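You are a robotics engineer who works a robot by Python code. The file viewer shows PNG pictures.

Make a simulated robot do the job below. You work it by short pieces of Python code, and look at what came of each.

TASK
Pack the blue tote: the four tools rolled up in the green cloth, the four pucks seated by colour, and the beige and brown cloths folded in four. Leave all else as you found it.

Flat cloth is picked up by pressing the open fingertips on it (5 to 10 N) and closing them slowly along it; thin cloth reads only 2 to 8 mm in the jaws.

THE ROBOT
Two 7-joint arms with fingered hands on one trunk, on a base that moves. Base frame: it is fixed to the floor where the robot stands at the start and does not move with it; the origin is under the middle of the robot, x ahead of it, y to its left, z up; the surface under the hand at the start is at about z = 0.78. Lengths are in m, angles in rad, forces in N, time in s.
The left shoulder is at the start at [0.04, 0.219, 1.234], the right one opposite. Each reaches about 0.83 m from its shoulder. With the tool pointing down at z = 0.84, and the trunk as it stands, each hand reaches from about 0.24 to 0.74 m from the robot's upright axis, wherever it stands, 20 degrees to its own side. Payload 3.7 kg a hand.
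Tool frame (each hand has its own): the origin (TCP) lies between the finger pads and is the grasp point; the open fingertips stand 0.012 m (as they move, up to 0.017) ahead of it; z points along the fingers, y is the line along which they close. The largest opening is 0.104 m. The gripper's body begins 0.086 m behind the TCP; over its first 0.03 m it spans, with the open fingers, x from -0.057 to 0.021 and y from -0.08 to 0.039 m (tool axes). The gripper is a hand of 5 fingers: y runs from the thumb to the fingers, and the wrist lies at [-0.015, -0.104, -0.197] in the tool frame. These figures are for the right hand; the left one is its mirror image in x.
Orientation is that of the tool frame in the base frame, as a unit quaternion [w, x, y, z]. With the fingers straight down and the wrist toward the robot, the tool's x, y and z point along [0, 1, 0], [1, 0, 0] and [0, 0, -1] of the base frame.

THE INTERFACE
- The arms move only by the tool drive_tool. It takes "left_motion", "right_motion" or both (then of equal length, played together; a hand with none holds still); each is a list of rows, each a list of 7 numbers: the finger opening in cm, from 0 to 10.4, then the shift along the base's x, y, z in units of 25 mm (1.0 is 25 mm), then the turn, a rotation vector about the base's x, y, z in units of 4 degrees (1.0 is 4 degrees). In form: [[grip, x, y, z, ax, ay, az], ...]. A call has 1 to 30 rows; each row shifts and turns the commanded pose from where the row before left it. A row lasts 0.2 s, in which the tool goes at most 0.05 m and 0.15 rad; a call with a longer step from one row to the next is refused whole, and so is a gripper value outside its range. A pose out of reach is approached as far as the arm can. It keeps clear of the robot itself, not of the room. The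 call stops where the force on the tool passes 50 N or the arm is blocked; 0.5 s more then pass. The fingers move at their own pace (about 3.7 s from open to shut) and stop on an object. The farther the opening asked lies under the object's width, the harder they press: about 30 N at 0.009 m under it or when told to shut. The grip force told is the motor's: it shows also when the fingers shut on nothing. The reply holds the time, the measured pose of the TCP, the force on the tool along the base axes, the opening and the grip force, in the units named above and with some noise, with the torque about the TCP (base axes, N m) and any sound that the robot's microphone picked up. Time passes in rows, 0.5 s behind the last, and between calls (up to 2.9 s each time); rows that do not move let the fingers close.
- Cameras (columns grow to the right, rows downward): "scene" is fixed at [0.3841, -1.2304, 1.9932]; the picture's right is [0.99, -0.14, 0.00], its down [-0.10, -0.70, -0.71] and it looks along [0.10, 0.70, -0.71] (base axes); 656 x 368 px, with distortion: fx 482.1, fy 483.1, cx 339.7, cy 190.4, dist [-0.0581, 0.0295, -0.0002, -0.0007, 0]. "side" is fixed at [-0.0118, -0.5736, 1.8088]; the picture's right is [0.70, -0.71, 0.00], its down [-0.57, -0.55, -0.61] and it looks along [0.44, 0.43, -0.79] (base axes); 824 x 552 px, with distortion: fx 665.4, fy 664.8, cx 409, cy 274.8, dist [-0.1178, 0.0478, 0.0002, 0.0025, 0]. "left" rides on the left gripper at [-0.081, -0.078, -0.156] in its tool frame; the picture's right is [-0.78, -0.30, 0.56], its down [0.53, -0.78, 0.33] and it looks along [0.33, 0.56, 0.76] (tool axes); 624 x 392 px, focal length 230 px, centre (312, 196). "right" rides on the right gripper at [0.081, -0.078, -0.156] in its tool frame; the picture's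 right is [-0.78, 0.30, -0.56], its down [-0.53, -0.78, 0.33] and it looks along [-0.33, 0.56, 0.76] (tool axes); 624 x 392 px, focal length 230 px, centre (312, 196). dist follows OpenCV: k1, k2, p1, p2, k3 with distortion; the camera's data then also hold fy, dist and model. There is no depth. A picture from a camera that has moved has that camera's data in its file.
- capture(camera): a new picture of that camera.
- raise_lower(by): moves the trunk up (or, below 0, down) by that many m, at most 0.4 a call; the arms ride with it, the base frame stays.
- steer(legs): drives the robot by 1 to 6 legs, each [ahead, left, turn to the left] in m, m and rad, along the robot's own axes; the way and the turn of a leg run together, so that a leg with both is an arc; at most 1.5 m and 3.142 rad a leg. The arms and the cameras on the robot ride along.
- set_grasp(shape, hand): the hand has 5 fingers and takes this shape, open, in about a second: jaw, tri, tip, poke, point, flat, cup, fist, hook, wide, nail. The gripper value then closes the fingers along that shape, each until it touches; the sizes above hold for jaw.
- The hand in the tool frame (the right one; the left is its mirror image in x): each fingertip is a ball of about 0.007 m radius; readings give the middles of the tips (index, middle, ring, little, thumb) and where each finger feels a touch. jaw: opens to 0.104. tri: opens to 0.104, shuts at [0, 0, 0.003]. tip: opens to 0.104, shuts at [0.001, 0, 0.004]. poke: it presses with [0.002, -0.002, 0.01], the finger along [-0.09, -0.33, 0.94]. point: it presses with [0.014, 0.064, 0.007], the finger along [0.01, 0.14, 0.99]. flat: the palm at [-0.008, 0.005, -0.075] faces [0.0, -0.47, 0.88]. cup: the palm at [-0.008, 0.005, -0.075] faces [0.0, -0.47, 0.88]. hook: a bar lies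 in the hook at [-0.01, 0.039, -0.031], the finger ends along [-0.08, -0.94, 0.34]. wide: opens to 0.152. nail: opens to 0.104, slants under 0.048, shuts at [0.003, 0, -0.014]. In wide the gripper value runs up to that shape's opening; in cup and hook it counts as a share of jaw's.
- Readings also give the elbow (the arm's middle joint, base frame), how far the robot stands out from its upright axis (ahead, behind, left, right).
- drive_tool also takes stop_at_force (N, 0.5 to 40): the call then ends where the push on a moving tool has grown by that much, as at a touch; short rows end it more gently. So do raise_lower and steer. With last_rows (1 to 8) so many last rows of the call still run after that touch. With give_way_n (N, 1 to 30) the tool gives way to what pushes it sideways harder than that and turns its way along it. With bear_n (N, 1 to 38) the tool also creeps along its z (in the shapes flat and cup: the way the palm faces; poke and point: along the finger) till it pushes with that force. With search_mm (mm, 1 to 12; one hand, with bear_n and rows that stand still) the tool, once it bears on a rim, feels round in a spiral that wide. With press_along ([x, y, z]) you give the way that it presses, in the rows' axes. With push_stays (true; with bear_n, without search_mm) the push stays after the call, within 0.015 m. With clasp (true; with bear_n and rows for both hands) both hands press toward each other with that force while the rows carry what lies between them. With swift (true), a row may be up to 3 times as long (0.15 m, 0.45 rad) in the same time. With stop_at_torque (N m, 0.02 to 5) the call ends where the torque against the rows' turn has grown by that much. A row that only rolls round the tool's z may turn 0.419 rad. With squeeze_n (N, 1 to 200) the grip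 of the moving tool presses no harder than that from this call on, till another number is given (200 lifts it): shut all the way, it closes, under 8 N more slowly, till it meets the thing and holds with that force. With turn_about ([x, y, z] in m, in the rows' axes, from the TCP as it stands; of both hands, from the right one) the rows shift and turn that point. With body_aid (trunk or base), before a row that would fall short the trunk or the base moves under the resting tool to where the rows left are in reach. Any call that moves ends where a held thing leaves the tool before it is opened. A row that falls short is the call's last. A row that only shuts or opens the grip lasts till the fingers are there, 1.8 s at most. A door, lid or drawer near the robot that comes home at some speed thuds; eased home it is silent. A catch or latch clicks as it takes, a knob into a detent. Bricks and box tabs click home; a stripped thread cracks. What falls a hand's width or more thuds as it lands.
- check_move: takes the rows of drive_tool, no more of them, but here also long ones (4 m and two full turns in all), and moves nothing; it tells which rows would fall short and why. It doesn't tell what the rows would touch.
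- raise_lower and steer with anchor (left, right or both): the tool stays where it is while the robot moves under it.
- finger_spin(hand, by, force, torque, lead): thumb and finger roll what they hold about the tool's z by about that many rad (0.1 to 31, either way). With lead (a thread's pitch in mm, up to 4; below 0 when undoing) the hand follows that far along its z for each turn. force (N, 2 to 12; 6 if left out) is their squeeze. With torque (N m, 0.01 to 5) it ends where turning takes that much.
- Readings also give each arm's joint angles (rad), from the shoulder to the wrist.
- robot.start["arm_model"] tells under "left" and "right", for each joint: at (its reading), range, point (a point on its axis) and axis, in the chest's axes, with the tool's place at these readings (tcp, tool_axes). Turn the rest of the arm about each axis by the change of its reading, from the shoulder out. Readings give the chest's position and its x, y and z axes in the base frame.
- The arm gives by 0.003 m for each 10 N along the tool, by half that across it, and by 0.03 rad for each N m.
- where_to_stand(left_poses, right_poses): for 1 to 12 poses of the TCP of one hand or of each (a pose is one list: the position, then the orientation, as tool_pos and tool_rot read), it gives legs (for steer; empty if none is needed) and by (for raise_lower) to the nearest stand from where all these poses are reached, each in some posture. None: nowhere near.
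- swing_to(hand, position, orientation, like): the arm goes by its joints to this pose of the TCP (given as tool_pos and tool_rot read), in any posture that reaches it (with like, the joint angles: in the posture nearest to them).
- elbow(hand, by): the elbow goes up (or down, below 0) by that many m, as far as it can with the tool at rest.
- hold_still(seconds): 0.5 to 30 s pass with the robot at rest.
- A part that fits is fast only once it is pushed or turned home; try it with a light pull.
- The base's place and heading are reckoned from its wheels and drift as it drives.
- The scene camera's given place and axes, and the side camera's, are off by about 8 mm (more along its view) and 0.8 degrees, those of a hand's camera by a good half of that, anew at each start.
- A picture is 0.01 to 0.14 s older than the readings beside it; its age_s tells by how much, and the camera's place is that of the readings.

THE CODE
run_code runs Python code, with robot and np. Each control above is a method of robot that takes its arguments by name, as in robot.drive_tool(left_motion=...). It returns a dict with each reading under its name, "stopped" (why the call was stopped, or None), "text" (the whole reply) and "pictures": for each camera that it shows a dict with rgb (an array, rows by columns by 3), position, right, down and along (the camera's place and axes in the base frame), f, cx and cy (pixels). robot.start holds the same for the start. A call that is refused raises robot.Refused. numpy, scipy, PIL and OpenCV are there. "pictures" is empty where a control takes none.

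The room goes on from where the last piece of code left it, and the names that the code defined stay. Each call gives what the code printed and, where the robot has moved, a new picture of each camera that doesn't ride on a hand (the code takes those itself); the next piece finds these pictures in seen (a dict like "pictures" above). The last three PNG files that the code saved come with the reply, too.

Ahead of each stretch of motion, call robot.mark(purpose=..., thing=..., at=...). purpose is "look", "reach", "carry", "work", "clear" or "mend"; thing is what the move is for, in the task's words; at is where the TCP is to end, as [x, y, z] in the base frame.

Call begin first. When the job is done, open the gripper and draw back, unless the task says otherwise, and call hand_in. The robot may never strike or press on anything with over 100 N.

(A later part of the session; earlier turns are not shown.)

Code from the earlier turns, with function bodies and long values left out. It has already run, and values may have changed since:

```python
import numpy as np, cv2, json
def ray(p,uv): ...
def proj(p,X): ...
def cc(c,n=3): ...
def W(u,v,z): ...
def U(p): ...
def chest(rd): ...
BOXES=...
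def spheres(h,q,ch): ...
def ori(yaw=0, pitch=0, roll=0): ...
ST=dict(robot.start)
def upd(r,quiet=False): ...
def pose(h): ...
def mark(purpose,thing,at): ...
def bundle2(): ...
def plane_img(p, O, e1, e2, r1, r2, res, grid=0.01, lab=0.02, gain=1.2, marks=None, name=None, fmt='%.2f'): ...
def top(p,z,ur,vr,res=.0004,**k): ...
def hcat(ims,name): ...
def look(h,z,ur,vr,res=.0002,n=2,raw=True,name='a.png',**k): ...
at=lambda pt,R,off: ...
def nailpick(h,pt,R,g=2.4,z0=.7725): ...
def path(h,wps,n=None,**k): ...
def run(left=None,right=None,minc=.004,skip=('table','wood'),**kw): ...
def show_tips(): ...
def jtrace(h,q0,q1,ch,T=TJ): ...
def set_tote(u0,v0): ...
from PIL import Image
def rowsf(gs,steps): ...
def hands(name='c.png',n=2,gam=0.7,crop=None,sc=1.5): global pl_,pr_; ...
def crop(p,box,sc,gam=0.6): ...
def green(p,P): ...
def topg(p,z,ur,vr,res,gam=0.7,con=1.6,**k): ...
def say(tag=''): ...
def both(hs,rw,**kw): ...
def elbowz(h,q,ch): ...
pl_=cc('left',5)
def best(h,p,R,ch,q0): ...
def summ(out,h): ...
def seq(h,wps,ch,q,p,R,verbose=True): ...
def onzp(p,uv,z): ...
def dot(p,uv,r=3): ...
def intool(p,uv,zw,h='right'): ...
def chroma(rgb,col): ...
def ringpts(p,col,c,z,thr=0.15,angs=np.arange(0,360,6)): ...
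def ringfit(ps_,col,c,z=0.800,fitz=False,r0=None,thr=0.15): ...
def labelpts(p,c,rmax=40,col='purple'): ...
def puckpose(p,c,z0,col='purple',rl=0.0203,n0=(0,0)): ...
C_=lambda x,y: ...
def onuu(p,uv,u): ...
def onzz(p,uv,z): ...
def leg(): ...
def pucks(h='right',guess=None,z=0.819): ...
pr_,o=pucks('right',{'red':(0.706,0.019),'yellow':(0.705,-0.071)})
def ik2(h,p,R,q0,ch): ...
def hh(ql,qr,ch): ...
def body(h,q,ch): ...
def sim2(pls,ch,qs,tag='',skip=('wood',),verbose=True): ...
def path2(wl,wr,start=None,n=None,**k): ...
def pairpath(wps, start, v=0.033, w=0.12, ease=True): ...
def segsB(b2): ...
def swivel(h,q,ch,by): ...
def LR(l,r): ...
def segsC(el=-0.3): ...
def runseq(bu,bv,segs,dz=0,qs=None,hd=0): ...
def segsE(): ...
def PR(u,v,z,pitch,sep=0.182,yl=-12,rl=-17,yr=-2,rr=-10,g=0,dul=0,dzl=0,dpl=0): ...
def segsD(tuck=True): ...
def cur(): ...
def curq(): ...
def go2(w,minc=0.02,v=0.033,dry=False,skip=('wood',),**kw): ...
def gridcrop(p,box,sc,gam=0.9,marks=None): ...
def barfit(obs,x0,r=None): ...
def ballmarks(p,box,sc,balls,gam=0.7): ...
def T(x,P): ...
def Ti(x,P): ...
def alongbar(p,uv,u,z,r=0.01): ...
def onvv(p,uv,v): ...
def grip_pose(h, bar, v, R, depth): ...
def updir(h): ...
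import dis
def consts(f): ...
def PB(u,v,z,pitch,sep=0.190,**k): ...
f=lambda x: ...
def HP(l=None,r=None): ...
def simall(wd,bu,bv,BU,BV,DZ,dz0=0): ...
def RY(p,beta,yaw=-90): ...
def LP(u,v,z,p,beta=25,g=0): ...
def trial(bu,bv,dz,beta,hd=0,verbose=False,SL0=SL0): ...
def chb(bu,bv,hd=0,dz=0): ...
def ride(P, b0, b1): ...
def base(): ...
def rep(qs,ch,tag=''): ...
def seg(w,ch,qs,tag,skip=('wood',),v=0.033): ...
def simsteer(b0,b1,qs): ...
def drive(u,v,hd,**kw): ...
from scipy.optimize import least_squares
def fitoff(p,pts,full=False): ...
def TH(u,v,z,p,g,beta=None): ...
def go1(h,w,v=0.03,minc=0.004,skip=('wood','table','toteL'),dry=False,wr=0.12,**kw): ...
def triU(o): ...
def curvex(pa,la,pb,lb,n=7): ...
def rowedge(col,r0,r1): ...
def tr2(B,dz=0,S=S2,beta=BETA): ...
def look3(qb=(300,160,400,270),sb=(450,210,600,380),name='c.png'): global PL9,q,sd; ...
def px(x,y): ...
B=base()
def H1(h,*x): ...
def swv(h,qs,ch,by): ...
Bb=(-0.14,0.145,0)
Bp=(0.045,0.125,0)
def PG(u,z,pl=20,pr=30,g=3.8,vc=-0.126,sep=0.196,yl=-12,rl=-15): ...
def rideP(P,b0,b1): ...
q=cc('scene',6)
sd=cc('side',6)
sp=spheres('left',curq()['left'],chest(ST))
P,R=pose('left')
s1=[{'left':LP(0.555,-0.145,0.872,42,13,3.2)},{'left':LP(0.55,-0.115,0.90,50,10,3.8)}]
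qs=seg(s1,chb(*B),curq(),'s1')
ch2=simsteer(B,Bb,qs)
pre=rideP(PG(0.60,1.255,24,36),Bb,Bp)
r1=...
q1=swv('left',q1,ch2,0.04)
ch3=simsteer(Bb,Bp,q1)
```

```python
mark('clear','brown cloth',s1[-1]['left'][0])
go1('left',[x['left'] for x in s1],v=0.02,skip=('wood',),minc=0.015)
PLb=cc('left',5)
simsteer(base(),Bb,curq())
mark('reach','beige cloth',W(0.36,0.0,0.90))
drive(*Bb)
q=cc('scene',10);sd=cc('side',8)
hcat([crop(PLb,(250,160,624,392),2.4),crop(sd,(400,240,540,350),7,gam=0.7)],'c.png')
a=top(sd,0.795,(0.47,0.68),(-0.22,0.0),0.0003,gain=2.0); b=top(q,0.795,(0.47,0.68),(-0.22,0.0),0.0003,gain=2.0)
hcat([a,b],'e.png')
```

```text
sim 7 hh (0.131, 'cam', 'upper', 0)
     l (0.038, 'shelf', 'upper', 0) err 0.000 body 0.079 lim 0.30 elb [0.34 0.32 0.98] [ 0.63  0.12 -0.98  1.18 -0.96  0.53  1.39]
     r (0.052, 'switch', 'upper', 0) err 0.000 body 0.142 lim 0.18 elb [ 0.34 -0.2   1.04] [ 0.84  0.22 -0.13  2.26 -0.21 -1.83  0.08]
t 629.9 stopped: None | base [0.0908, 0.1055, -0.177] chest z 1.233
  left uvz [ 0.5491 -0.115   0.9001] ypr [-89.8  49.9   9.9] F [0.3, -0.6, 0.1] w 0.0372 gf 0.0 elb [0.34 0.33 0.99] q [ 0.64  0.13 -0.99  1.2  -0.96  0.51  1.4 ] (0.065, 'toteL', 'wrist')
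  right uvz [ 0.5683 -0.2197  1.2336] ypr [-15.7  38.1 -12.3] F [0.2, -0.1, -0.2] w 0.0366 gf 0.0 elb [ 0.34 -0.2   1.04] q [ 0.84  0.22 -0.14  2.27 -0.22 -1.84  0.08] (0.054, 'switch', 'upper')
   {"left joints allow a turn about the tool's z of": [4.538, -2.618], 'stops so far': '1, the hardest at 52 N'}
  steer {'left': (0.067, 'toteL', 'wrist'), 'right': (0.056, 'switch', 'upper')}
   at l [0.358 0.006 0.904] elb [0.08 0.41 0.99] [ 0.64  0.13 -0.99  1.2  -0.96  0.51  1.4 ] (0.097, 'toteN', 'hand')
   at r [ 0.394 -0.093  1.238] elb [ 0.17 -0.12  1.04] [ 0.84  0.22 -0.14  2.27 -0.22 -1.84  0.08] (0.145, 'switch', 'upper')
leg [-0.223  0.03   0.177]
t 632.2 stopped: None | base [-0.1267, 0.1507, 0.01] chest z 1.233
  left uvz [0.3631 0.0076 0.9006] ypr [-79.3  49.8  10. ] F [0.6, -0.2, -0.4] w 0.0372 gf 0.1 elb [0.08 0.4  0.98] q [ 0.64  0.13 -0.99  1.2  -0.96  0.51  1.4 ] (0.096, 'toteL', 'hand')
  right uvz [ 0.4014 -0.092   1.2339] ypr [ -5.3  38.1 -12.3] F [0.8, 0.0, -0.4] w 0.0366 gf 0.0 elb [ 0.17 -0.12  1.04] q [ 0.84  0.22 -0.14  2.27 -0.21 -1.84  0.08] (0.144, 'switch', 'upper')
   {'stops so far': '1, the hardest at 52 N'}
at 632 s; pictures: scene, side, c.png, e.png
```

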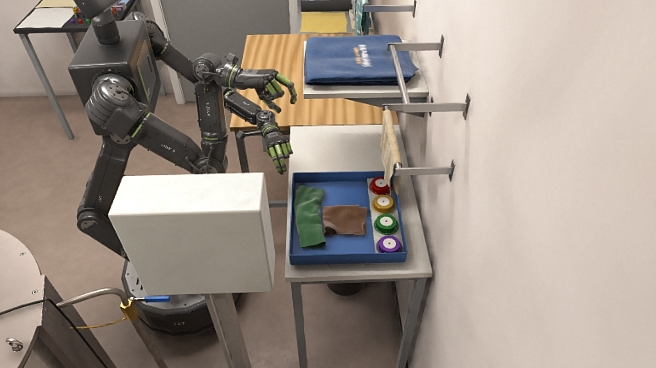

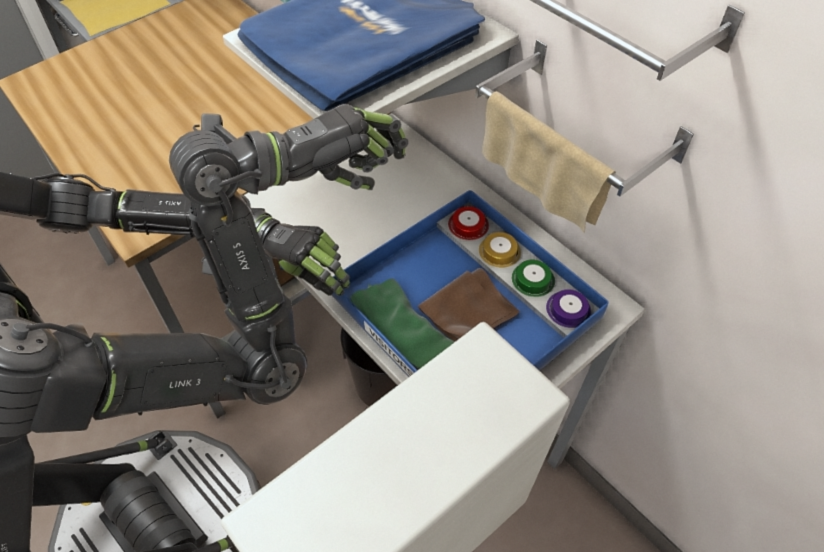

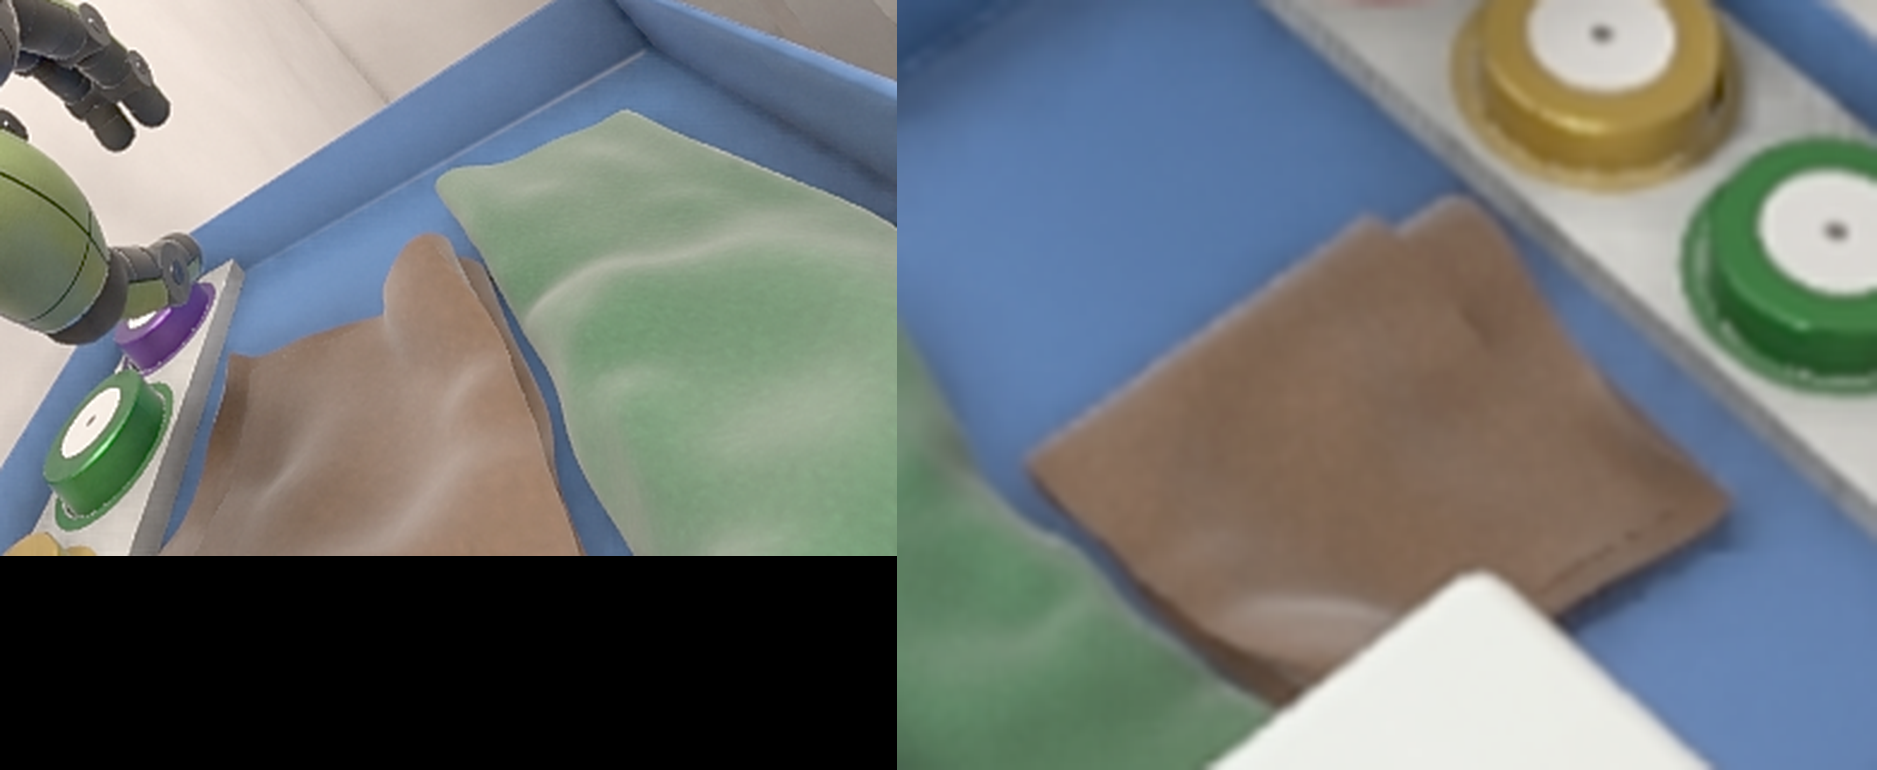

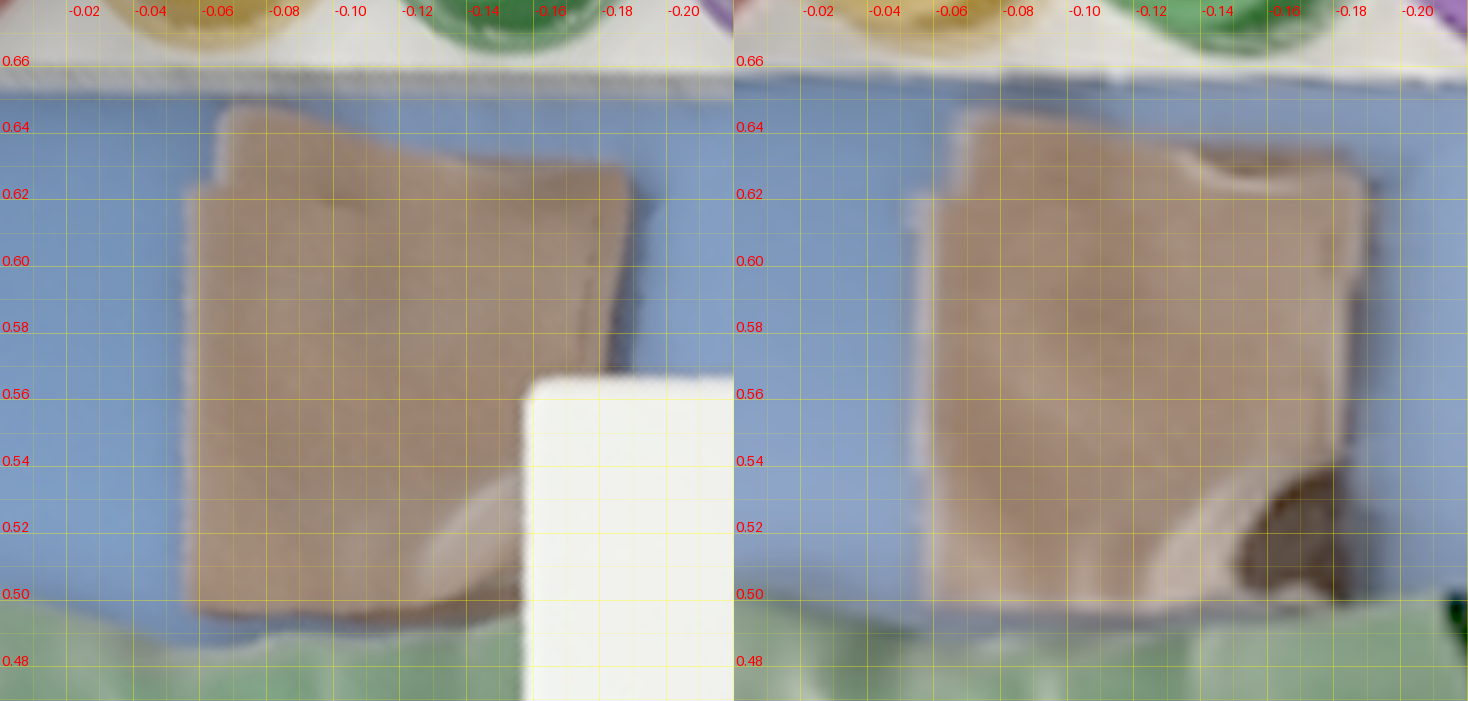

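```python
Bb=base()
pre=rideP(PG(0.60,1.255,24,36),Bb,Bp)
r1=[{**H1('left',0.380,0.03,0.97,-45,42,-2),**H1('right',0.398,-0.16,1.245,-4,38,-10)},{**H1('left',0.376,0.005,1.12,-18,30,-12),'right':pre['right']},pre]
mark('reach','beige cloth',pre['left'][0])
go2(r1,v=0.03,minc=0.025)
print(U(ST['left_elbow']).round(3))
```

```text
sim 18 hh (0.03, 'cam', 'cam', 14)
     l (0.042, 'shelf', 'knuckle', 9) err 0.000 body 0.083 lim 0.40 elb [0.17 0.37 1.36] [ 2.   -0.01 -1.63  1.38  1.05 -0.97  1.44]
     r (0.091, 'wbox', 'elbow', 11) err 0.000 body 0.143 lim 0.18 elb [ 0.17 -0.17  1.06] [ 0.89  0.38  0.24  2.09  0.2  -1.74 -0.12]
 check: ['every row is in reach']
t 636.9 stopped: None | base [-0.1266, 0.1506, 0.01] chest z 1.2335
  left uvz [ 0.4257 -0.0062  1.2527] ypr [-11.3  24.1 -14.9] F [-0.4, -0.2, -0.7] w 0.0372 gf 0.1 elb [0.18 0.37 1.35] q [ 1.93  0.01 -1.53  1.4   0.98 -1.04  1.4 ] (0.098, 'shirts', 'knuckle')
  right uvz [ 0.4212 -0.201   1.2552] ypr [-1.7 36.  -9.8] F [0.3, 0.3, -0.3] w 0.0366 gf 0.1 elb [ 0.17 -0.17  1.06] q [ 0.9   0.37  0.23  2.11  0.18 -1.76 -0.11] (0.094, 'wbox', 'elbow')
   {"left joints allow a turn about the tool's z of": [1.745, -1.047], "right joints allow a turn about the tool's z of": [3.84, -3.665], 'stops so far': '1, the hardest at 52 N'}
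[0.181 0.372 1.347]
at 637 s; pictures: scene, side
```

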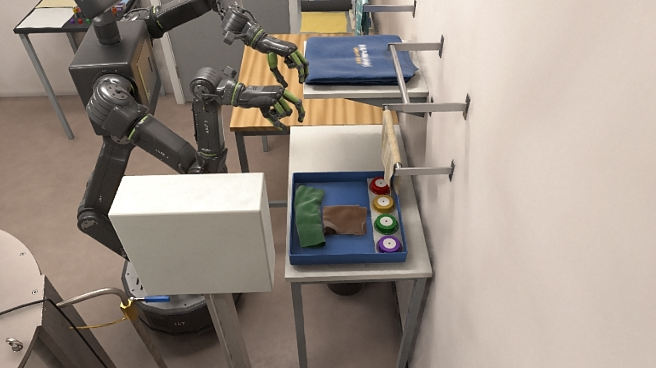

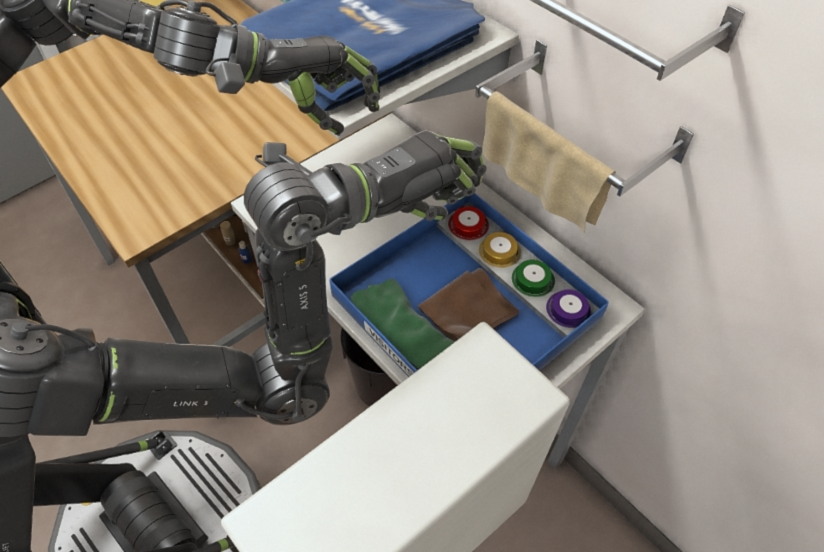

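```python
upd(robot.elbow(hand='left',by=0.055),quiet=True)
print(U(ST['left_elbow']).round(3))
ch3=simsteer(base(),Bp,curq())
seg([PG(0.655,1.195,21,33),PG(0.693,1.139,18,31)],ch3,curq(),'pick',skip=('wood','rail1','beige'))
mark('reach','beige cloth',W(0.60,-0.126,1.255))
drive(*Bp)
print(base())
hands('c.png',4)
PLa,PRa=pl_,pr_
```

```text
[0.153 0.363 1.402]
  steer {'left': (0.045, 'rail2', 'knuckle'), 'right': (0.076, 'wbox', 'elbow')}
   at l [ 0.603 -0.027  1.257] elb [0.34 0.34 1.4 ] [ 2.15 -0.01 -1.81  1.4   1.16 -0.83  1.54] (0.045, 'rail2', 'knuckle')
   at r [ 0.597 -0.221  1.261] elb [ 0.35 -0.19  1.07] [ 0.9   0.37  0.23  2.11  0.18 -1.76 -0.11] (0.076, 'wbox', 'elbow')
pick 6 hh (0.037, 'cam', 'cam', 0)
     l (0.021, 'rb2', 'knuckle', 5) err 0.000 body 0.142 lim 0.22 elb [0.37 0.29 1.31] [ 1.83 -0.18 -1.89  0.9   1.3  -0.65  1.17]
     r (0.041, 'rb1', 'knuckle', 5) err 0.000 body 0.146 lim 0.28 elb [ 0.32 -0.17  1.02] [ 0.73  0.3   0.19  1.77  0.11 -1.35 -0.13]
leg [ 0.181 -0.03  -0.01 ]
t 640.2 stopped: None | base [0.06, 0.1232, -0.006] chest z 1.2329
  left uvz [ 0.6121 -0.0295  1.2521] ypr [-12.1  24.1 -15. ] F [-0.2, -0.1, -0.6] w 0.0372 gf 0.1 elb [0.34 0.34 1.4 ] q [ 2.15 -0.01 -1.8   1.4   1.16 -0.84  1.54] (0.038, 'rail2', 'knuckle')
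  right uvz [ 0.6054 -0.2236  1.2548] ypr [-2.4 36.  -9.8] F [0.5, -0.1, -0.5] w 0.0366 gf 0.1 elb [ 0.35 -0.19  1.07] q [ 0.9   0.37  0.22  2.11  0.18 -1.76 -0.11] (0.072, 'rail2', 'knuckle')
   {'stops so far': '1, the hardest at 52 N'}
(0.050593728866503374, 0.12735193205987394, -0.34377467707849396)
at 640 s; pictures: scene, side, c.png
```

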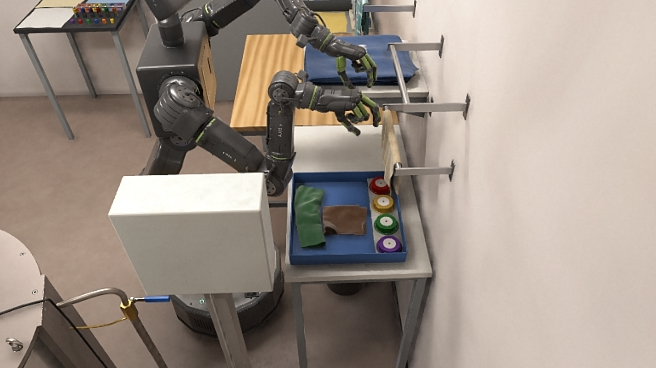

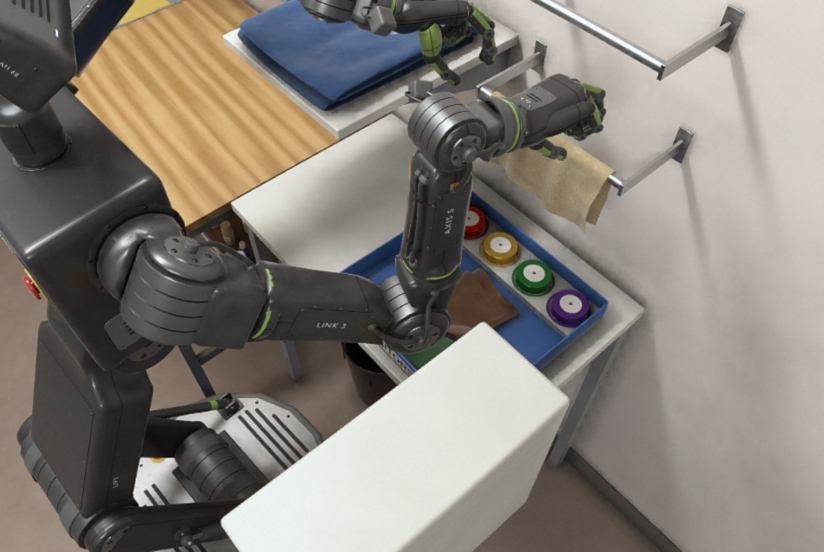

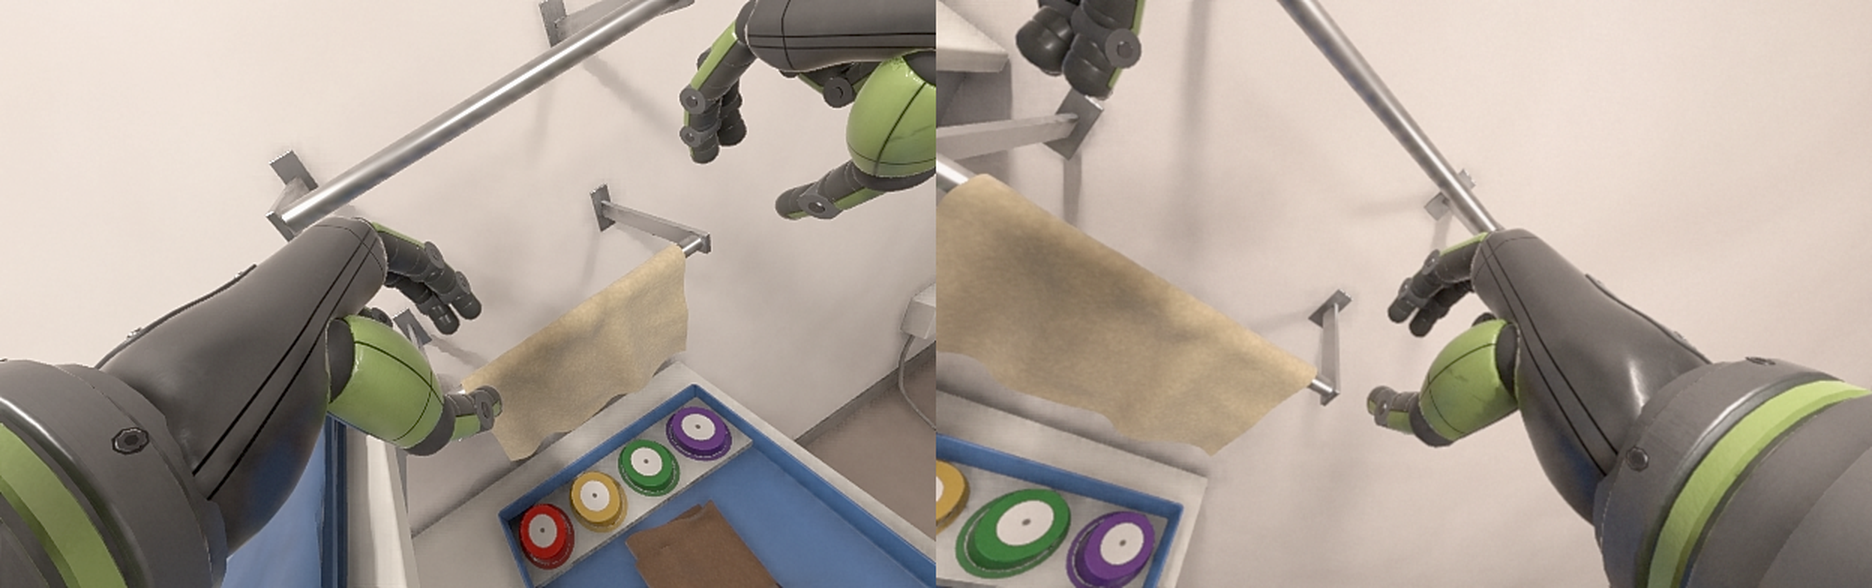

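```python
P1={'left':(W(0.680,-0.020,1.190),ori(-12,19,-15),3.8),'right':(W(0.663,-0.217,1.186),ori(-2,31,-10),3.8)}
mark('reach','beige cloth',W(0.695,-0.126,1.139))
go2([P1],v=0.02,minc=0.015,skip=('wood','rail1','beige'))
hands('c.png',5)
PLc,PRc=pl_,pr_
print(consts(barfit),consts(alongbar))
```

```text
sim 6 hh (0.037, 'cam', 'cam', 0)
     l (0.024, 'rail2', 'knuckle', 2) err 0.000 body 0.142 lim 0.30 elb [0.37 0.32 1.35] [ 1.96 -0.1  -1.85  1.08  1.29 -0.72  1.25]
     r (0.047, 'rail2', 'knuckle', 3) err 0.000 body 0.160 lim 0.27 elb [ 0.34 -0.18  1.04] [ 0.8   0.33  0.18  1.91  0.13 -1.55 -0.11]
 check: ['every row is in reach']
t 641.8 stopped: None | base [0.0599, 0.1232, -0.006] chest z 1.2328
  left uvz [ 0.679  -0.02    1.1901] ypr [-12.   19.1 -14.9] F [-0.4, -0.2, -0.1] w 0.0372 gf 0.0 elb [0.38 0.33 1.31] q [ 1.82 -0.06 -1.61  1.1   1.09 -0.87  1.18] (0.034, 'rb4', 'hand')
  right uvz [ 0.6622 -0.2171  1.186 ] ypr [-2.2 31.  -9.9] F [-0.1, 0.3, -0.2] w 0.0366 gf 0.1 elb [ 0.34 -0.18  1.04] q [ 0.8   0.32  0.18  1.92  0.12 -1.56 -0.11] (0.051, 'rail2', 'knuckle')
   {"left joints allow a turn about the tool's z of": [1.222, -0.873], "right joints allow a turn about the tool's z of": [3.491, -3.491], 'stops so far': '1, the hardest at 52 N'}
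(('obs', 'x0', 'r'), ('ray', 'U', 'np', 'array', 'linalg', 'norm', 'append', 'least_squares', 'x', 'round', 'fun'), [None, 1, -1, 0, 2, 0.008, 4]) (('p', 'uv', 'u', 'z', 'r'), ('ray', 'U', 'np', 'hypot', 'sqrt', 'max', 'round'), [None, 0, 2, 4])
at 642 s; pictures: scene, side, c.png
```

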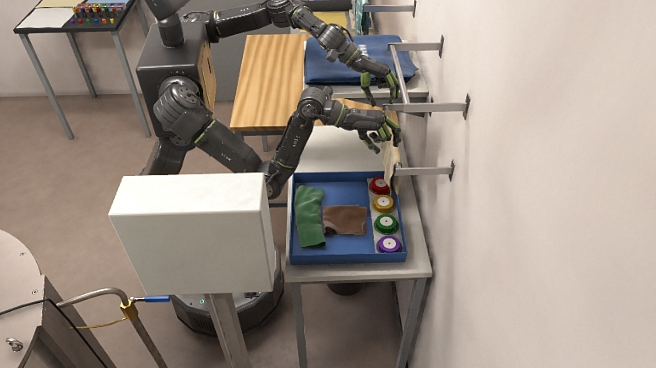

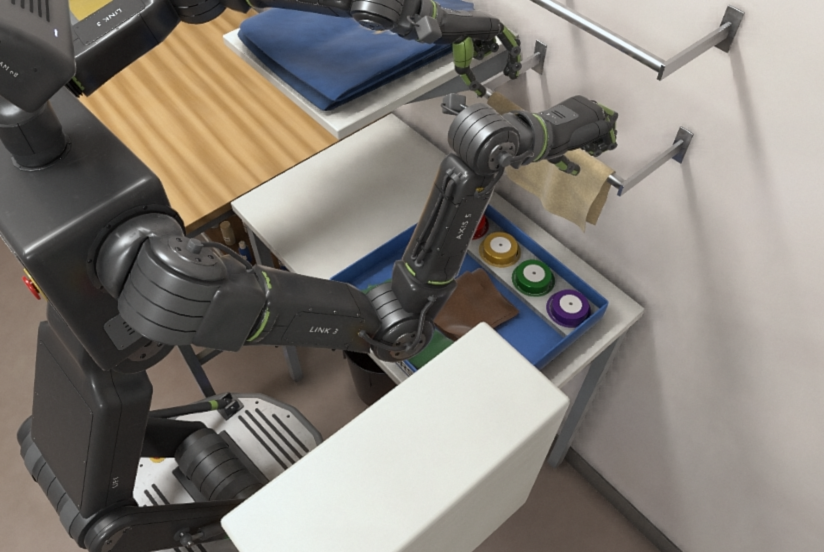

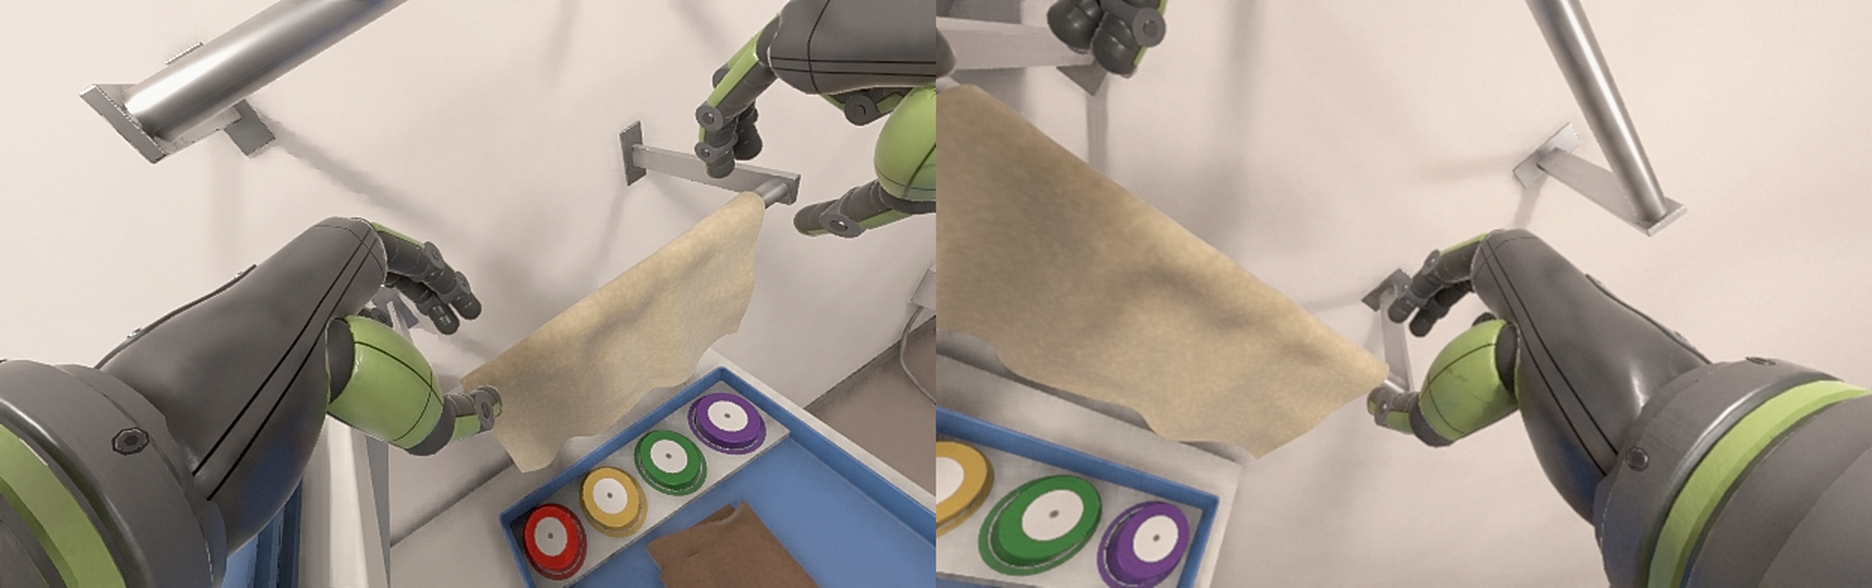

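```python
from scipy.ndimage import map_coordinates, gaussian_filter1d
def edgepts(p,a,b,n=8,wd=4,chan=None):
    im=p['rgb'].astype(float); a=np.array(a,float);b=np.array(b,float); d=(b-a)/np.linalg.norm(b-a); nn=np.array([-d[1],d[0]]); out=[]
    s=np.arange(-wd,wd+.01,0.1)
    for t in np.linspace(0,1,n):
        c=a*(1-t)+b*t; pr=0
        for k in (-2,-1,0,1,2):
            xy=c[None]+s[:,None]*nn+k*d
            pr=pr+np.stack([map_coordinates(im[...,j],[xy[:,1]-.5,xy[:,0]-.5],order=3,mode='nearest') for j in range(3)],1)
        g=np.linalg.norm(np.gradient(gaussian_filter1d(pr,4,axis=0),axis=0),axis=1) if chan is None else np.abs(np.gradient(gaussian_filter1d(pr@chan,4)))
        out.append(c+s[np.argmax(g[5:-5])+5]*nn)
    return out
def tang(p,uv,c):
    o,d=ray(p,uv); o=U(o); d=U(d)-U(np.zeros(3)); d2=np.array([d[0],d[2]]); d2/=np.linalg.norm(d2)
    r=np.array([c[0]-o[0],c[1]-o[2]]); return d2[0]*r[1]-d2[1]*r[0]   # >0: centre above the ray
s=1.5
L=lambda x,y:(x/s,y/s); Rr=lambda x,y:((x-936)/s,y/s)
yb=np.array([1,0,-1.])
E={'left':[('up',-1,edgepts(PLa,L(300,203),L(600,16)),PLa),('up',1,edgepts(PLa,L(320,218),L(640,24)),PLa),
           ('up',-1,edgepts(PLc,L(140,84),L(285,8)),PLc),('up',1,edgepts(PLc,L(180,133),L(385,12)),PLc),
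           ('lo',-1,edgepts(PLa,L(490,364),L(660,251),chan=yb),PLa),('lo',-1,edgepts(PLc,L(490,361),L(725,203),chan=yb),PLc)],
   'right':[('up',-1,edgepts(PRa,Rr(1322,12),Rr(1440,158)),PRa),('up',1,edgepts(PRa,Rr(1290,12),Rr(1420,168)),PRa),
           ('up',-1,edgepts(PRc,Rr(1588,15),Rr(1660,185)),PRc),('up',1,edgepts(PRc,Rr(1533,15),Rr(1630,200)),PRc),
           ('lo',-1,edgepts(PRa,Rr(1000,181),Rr(1290,354),chan=yb),PRa),('lo',-1,edgepts(PRc,Rr(1000,101),Rr(1360,350),chan=yb),PRc)]}
for h in E:
    ob=[(p,uv,sg) for k,sg,ps,p in E[h] if k=='up' for uv in ps]
    r=least_squares(lambda x:[tang(p,uv,x[:2])-sg*x[2] for p,uv,sg in ob],[0.695,1.34,0.01],loss='soft_l1',f_scale=0.0005)
    print(h,'upper',r.x.round(4),np.abs(r.fun).mean().round(5))
    for k,sg,ps,p in E[h]:
        if k=='lo':
            c=(r.x[0],r.x[1]-0.2); print('   lo dist',np.round([tang(p,uv,c) for uv in ps],4))
```

```text
left upper [0.7148 1.3393 0.0084] 0.00052
   lo dist [-0.0012 -0.0008 -0.001  -0.0007 -0.0006 -0.0004 -0.0008 -0.0014]
   lo dist [0.002  0.0023 0.0021 0.0023 0.0026 0.0027 0.0027 0.0022]
right upper [0.698  1.3414 0.0077] 0.00064
   lo dist [-0.0111 -0.0098 -0.0095 -0.0094 -0.0092 -0.0092 -0.0086 -0.0092]
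   lo dist [-0.0115 -0.01   -0.01   -0.0104 -0.0101 -0.0095 -0.0095 -0.0094]
at 642 s; pictures: none, as the robot has not moved
```

```python
from PIL import ImageDraw
def showpts(p,pts,box,sc):
    im=Image.fromarray(np.array(crop(p,box,sc,0.9))); d=ImageDraw.Draw(im)
    for x,y in pts: X=(x-box[0])*sc;Y=(y-box[1])*sc; d.ellipse([X-2,Y-2,X+2,Y+2],fill=(255,0,0))
    return im
hcat([showpts(P_,[uv for k,sg,ps,p in E['left'] if p is P_ for uv in ps],(40,0,520,280),2.05) for P_ in (PLa,PLc)],'c.png')
def tang2(p,uv,c,a):
    o,d=ray(p,uv); o=U(o); d=U(d); ax=np.array([a[0],1,a[1]]); n=np.cross(ax,d); n/=np.linalg.norm(n)
    if n[2]<0: n=-n
    return n@(np.array([c[0],c[2],c[1]])-o)
for h,v0 in (('left',-0.03),('right',-0.22)):
    ob=[(k,p,uv,sg) for k,sg,ps,p in E[h] for uv in ps]
    f=lambda x:[tang2(p,uv,(x[0],x[1]-(0.2 if k=='lo' else 0),v0),x[3:5])-sg*(x[2]+(0.002 if k=='lo' else 0)) for k,p,uv,sg in ob]
    r=least_squares(f,[0.695,1.34,0.01,0,0],loss='soft_l1',f_scale=0.0005)
    print(h,r.x.round(4)); print((r.fun.reshape(-1,8)*1000).round(1))
```

```text
left [ 0.7019  1.3391  0.0079  0.0312 -0.0198]
[[ 0.3 -2.  -1.6 -1.2 -0.7 -0.2 -0.2  1.4]
 [-2.4 -2.  -1.5 -1.  -0.7 -0.2  0.1  0.6]
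 [-0.5 -0.3 -0.2  0.   0.4  0.8  3.6  4. ]
 [-0.5 -0.2  0.6  0.8  1.1  1.3  1.6  1.9]
 [-0.4 -0.2 -0.6 -0.5 -0.6 -0.6 -1.2 -1.9]
 [ 2.1  2.1  1.7  1.6  1.7  1.5  1.2  0.4]]
right [0.6973 1.3411 0.0077 0.007  0.0035]
[[ 2.5 -0.4 -0.4 -0.2 -0.3  3.9  3.6  3.4]
 [-0.1 -0.1 -0.1 -0.2 -0.1 -0.2 -0.1 -0.2]
 [-0.2 -0.1 -0.2 -0.1 -0.1 -0.1 -0.1  0. ]
 [ 0.2  0.3  0.3  0.3  0.4  0.3 -0.1 -1.4]
 [-0.7  0.4  0.5  0.5  0.4  0.2  0.6 -0.3]
 [-1.2  0.2  0.1 -0.5 -0.4  0.  -0.2 -0.5]]
at 642 s; pictures: c.png
```

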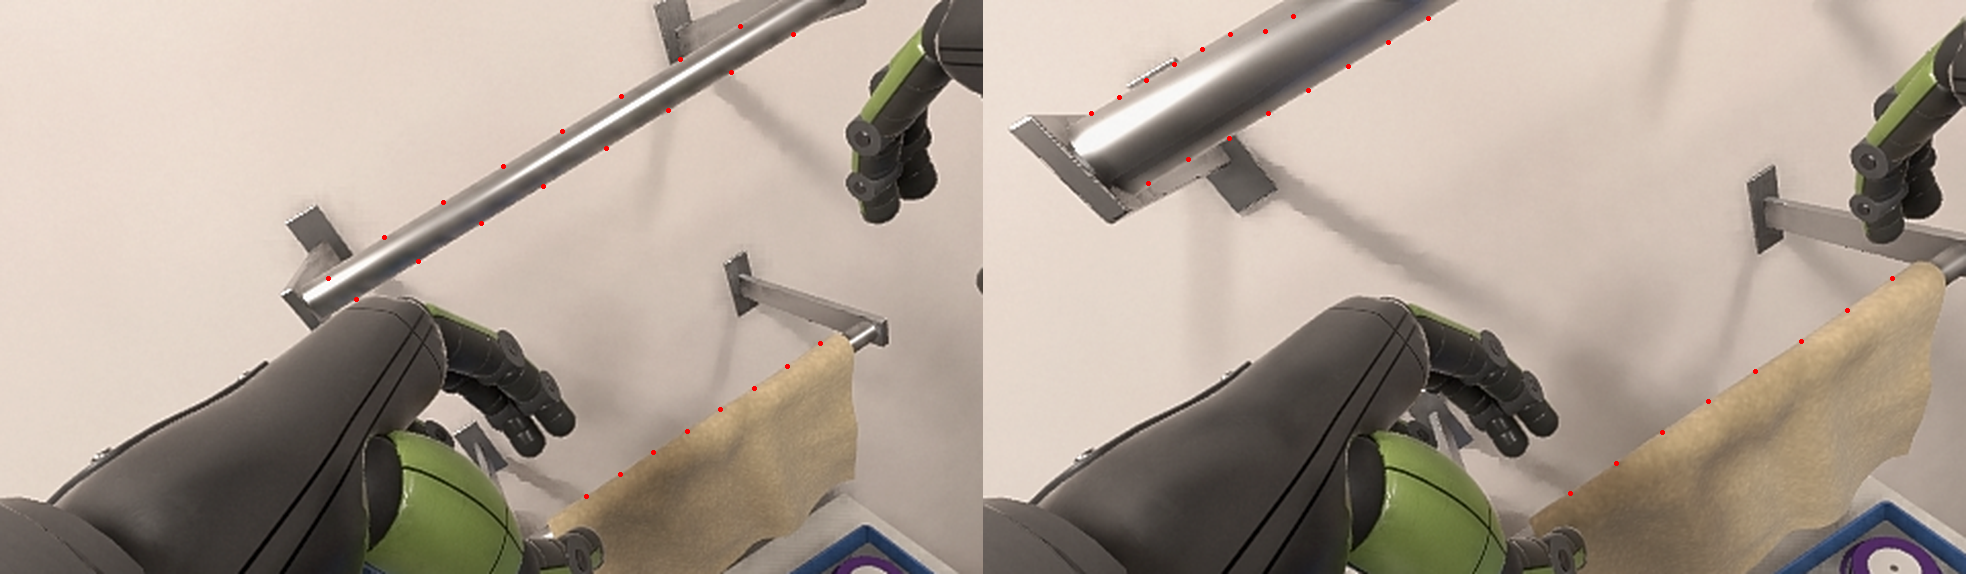

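```python
for P_ in (PLa,PLc):
    ob=[(k,p,uv,sg) for k,sg,ps,p in E['left'] if p is P_ for uv in (ps[1:6] if (k=='up' and sg==-1) else ps)]
    f=lambda x:[tang2(p,uv,(x[0],x[1]-(0.2 if k=='lo' else 0),-0.03),x[2:4])-sg*(0.0078+(0.002 if k=='lo' else 0)) for k,p,uv,sg in ob]
    r=least_squares(f,[0.695,1.34,0,0],loss='soft_l1',f_scale=0.0005); print(r.x.round(4),(r.fun*1000).round(1))
hcat([gridcrop(PLc,(290,235,350,295),8),gridcrop(PLc,(480,110,540,170),8),gridcrop(PRc,(275,225,335,285),8),gridcrop(PRc,(0,20,80,80),6)],'c.png')
```

```text
[ 0.6997  1.3413  0.0032 -0.0023] [ 0.   0.  -0.  -0.   0.1 -0.1 -0.   0.   0.1 -0.1  0.1 -0.1 -0.  -0.3  0.1 -0.2  0.1  0.3  0.4 -0.  -0.6]
[ 0.7     1.3379 -0.0039  0.0083] [ 0.  -0.2 -0.2 -0.   0.1 -0.1 -0.1  0.4  0.1  0.1  0.  -0.  -0.1 -0.2  0.1 -0.1 -0.   0.2  0.2  0.1 -0.5]
at 642 s; pictures: c.png
```

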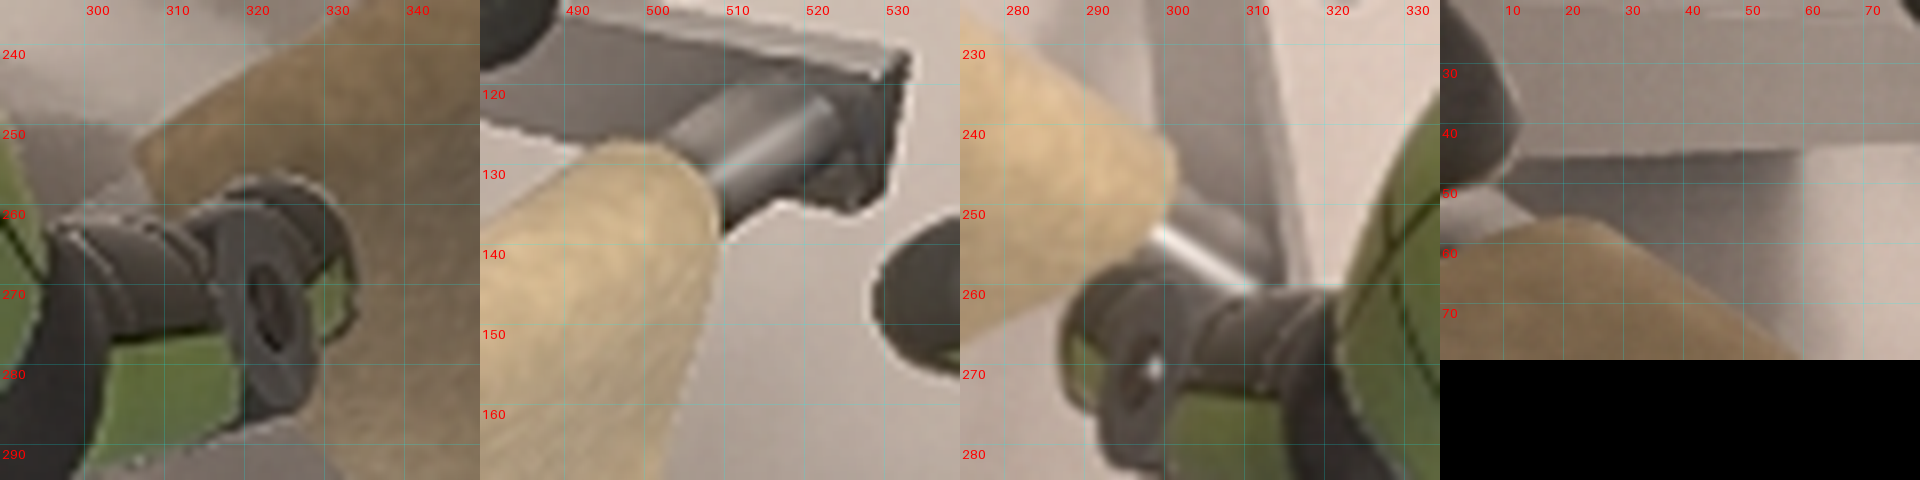

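```python
BL2=(0.7003,1.138); BR2=(0.6973,1.141)
print('L cam left end',alongbar(PLc,(306.5,254),*BL2,r=0.0105),alongbar(PLc,(309,260),*BL2,r=0.0105),' right end',alongbar(PLc,(507.5,132),*BL2,r=0.0105),alongbar(PLc,(509.5,138),*BL2,r=0.0105))
print('R cam right end',alongbar(PRc,(301.5,245),*BR2,r=0.0105),alongbar(PRc,(299,252),*BR2,r=0.0105),' left end',alongbar(PRc,(20,55.5),*BR2,r=0.0105),alongbar(PRc,(8,58.5),*BR2,r=0.0105))
print('R cam(a) right end',alongbar(PRa,(253,247),*BR2,r=0.0105),'left',alongbar(PRa,(30,116.5),*BR2,r=0.0105))
Rl=ori(-12,19,-15);Rr_=ori(-2,31,-10)
g=grip_pose('left',BL2,-0.025,Rl,0.006); print(g if not isinstance(g,tuple) else g[0], )
dis.dis(grip_pose)
```

```text
L cam left end [ 0.7048 -0.0027  1.1475] [ 0.6964 -0.0023  1.1477]  right end [ 0.6931 -0.2402  1.1457] [ 0.69   -0.2393  1.14  ]
R cam right end [ 0.6986 -0.2485  1.1514] [ 0.6898 -0.2468  1.1484]  left end [ 0.7032 -0.0083  1.1497] [ 0.6929 -0.0101  1.1505]
R cam(a) right end [ 0.6966 -0.2467  1.1515] left [ 0.6997 -0.0095  1.1512]
[ 0.697  -0.0783  1.1357]
  6           RESUME                   0

  8           LOAD_GLOBAL              1 (W + NULL)
              LOAD_FAST                1 (bar)
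              LOAD_CONST               1 (0)
              BINARY_SUBSCR
              LOAD_FAST_LOAD_FAST     33 (v, bar)
              LOAD_CONST               2 (1)
              BINARY_SUBSCR
              CALL                     3
              LOAD_FAST                3 (R)
              LOAD_GLOBAL              2 (np)
              LOAD_ATTR                5 (array + NULL|self)
              LOAD_CONST               1 (0)
              LOAD_CONST               1 (0)
              LOAD_FAST                4 (depth)
              LOAD_CONST               3 (0.0035)
              BINARY_OP               10 (-)
              BUILD_LIST               3
              CALL                     1
              BINARY_OP                4 (@)
              BINARY_OP                0 (+)
              RETURN_VALUE
at 642 s; pictures: none, as the robot has not moved
```

```python
GL=(grip_pose('left',BL2,-0.0275,Rl,0.006),Rl,3.8); GRr=(grip_pose('right',BR2,-0.2225,Rr_,0.006),Rr_,3.8)
def back(G,d): return (G[0]-G[1][:,2]*d,G[1],G[2])
appr=[{'left':back(GL,0.028),'right':back(GRr,0.028)},{'left':GL,'right':GRr}]
for x in appr: print({h:U(x[h][0]).round(4) for h in x})
SKB=('wood','rail1','beige','rb1','rb2','rb4','rail2')
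ch=chest(ST)
for by in (-0.04,0,0.04):
    q1=swv('left',curq(),ch,by) if by else curq()
    seg(appr,ch,q1,'appr',skip=SKB,v=0.01)
```

```text
{'left': array([ 0.6938, -0.0194,  1.1613]), 'right': array([ 0.6845, -0.2176,  1.1625])}
{'left': array([ 0.7009, -0.0283,  1.1357]), 'right': array([ 0.6986, -0.223 ,  1.1389])}
  swivel left -0.04 [0.39 0.33 1.26] [ 1.66 -0.08 -1.34  1.1   0.89 -1.02  1.07] (0.012, 'shirts', 'elbow')
appr 8 hh (0.035, 'cam', 'cam', 7)
     l (-0.022, 'shirts', 'elbow', 7) err 0.000 body 0.159 lim 0.26 elb [0.39 0.31 1.24] [ 1.57 -0.14 -1.38  0.96  0.84 -0.89  1.04]
     r (0.06, 'rb3', 'knuckle', 0) err 0.000 body 0.148 lim 0.46 elb [ 0.33 -0.17  1.02] [ 0.73  0.31  0.18  1.78  0.12 -1.35 -0.12]
appr 8 hh (0.035, 'cam', 'cam', 7)
     l (0.009, 'shirts', 'elbow', 7) err 0.000 body 0.156 lim 0.27 elb [0.39 0.31 1.28] [ 1.71 -0.13 -1.65  0.96  1.04 -0.77  1.16]
     r (0.06, 'rb3', 'knuckle', 0) err 0.000 body 0.148 lim 0.46 elb [ 0.33 -0.17  1.02] [ 0.73  0.31  0.18  1.78  0.12 -1.35 -0.12]
  swivel left 0.04 [0.37 0.32 1.35] [ 1.98 -0.09 -1.87  1.1   1.3  -0.71  1.28] (0.034, 'rb4', 'hand')
appr 8 hh (0.035, 'cam', 'cam', 7)
     l (0.021, 'shirts', 'wrist', 7) err 0.000 body 0.144 lim 0.24 elb [0.38 0.3  1.31] [ 1.85 -0.17 -1.92  0.96  1.25 -0.63  1.26]
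     r (0.06, 'rb3', 'knuckle', 0) err 0.000 body 0.148 lim 0.46 elb [ 0.33 -0.17  1.02] [ 0.73  0.31  0.18  1.78  0.12 -1.35 -0.12]
at 642 s; pictures: none, as the robot has not moved
```

```python
upd(robot.elbow(hand='left',by=0.06),quiet=True)
print(U(ST['left_elbow']).round(3))
go2([{'left':back(GL,0.024),'right':back(GRr,0.024)}],v=0.008,minc=0.012,skip=SKB,stop_at_force=5)
seg([appr[1]],chest(ST),curq(),'appr',skip=SKB,v=0.01)
hands('c.png',3)
def ovl(p,h,bar,box):
    pts=[np.ravel(proj(p,W(bar[0]+0.0098*np.cos(a),v,bar[1]+0.0098*np.sin(a)))) for v in ((-0.0025,-0.0275) if h=='left' else (-0.2475,-0.2225)) for a in np.linspace(0,2*np.pi,16)]
    return showpts(p,pts,box,7)
hcat([ovl(pl_,'left',BL2,(260,180,380,300)),ovl(pr_,'right',BR2,(250,180,370,300))],'d.png')
```

```text
[0.357 0.312 1.371]
sim 6 hh (0.039, 'cam', 'cam', 4)
     l (0.029, 'shirts', 'hand', 5) err 0.000 body 0.138 lim 0.24 elb [0.37 0.3  1.35] [ 1.97 -0.16 -2.03  1.01  1.39 -0.58  1.28]
     r (0.06, 'rb3', 'knuckle', 0) err 0.000 body 0.152 lim 0.47 elb [ 0.34 -0.17  1.03] [ 0.77  0.31  0.17  1.82  0.11 -1.43 -0.11]
 check: ['every row is in reach']
t 644.8 stopped: None | base [0.0599, 0.1232, -0.006] chest z 1.2325
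  left uvz [ 0.6944 -0.0198  1.1577] ypr [-11.7  19.  -15. ] F [-0.1, 0.0, 0.1] w 0.0372 gf 0.1 elb [0.38 0.32 1.32] q [ 1.88 -0.1  -1.84  1.04  1.21 -0.7   1.26] (0.029, 'shirts', 'hand')
  right uvz [ 0.6874 -0.2181  1.1586] ypr [-1.8 30.9 -9.8] F [0.1, 0.2, 0.0] w 0.0366 gf 0.1 elb [ 0.33 -0.17  1.03] q [ 0.77  0.31  0.17  1.83  0.12 -1.44 -0.12] (0.054, 'rail1', 'knuckle')
   {"left joints allow a turn about the tool's z of": [0.349, -0.698], "right joints allow a turn about the tool's z of": [3.316, -3.316], 'stops so far': '1, the hardest at 52 N'}
appr 4 hh (0.035, 'cam', 'cam', 3)
     l (0.021, 'shirts', 'wrist', 3) err 0.000 body 0.149 lim 0.25 elb [0.38 0.3  1.3 ] [ 1.82 -0.15 -1.86  0.96  1.2  -0.66  1.24]
     r (0.068, 'switch', 'upper', 3) err 0.000 body 0.148 lim 0.59 elb [ 0.33 -0.17  1.02] [ 0.73  0.31  0.18  1.78  0.12 -1.35 -0.12]
at 645 s; pictures: scene, side, c.png, d.png
```

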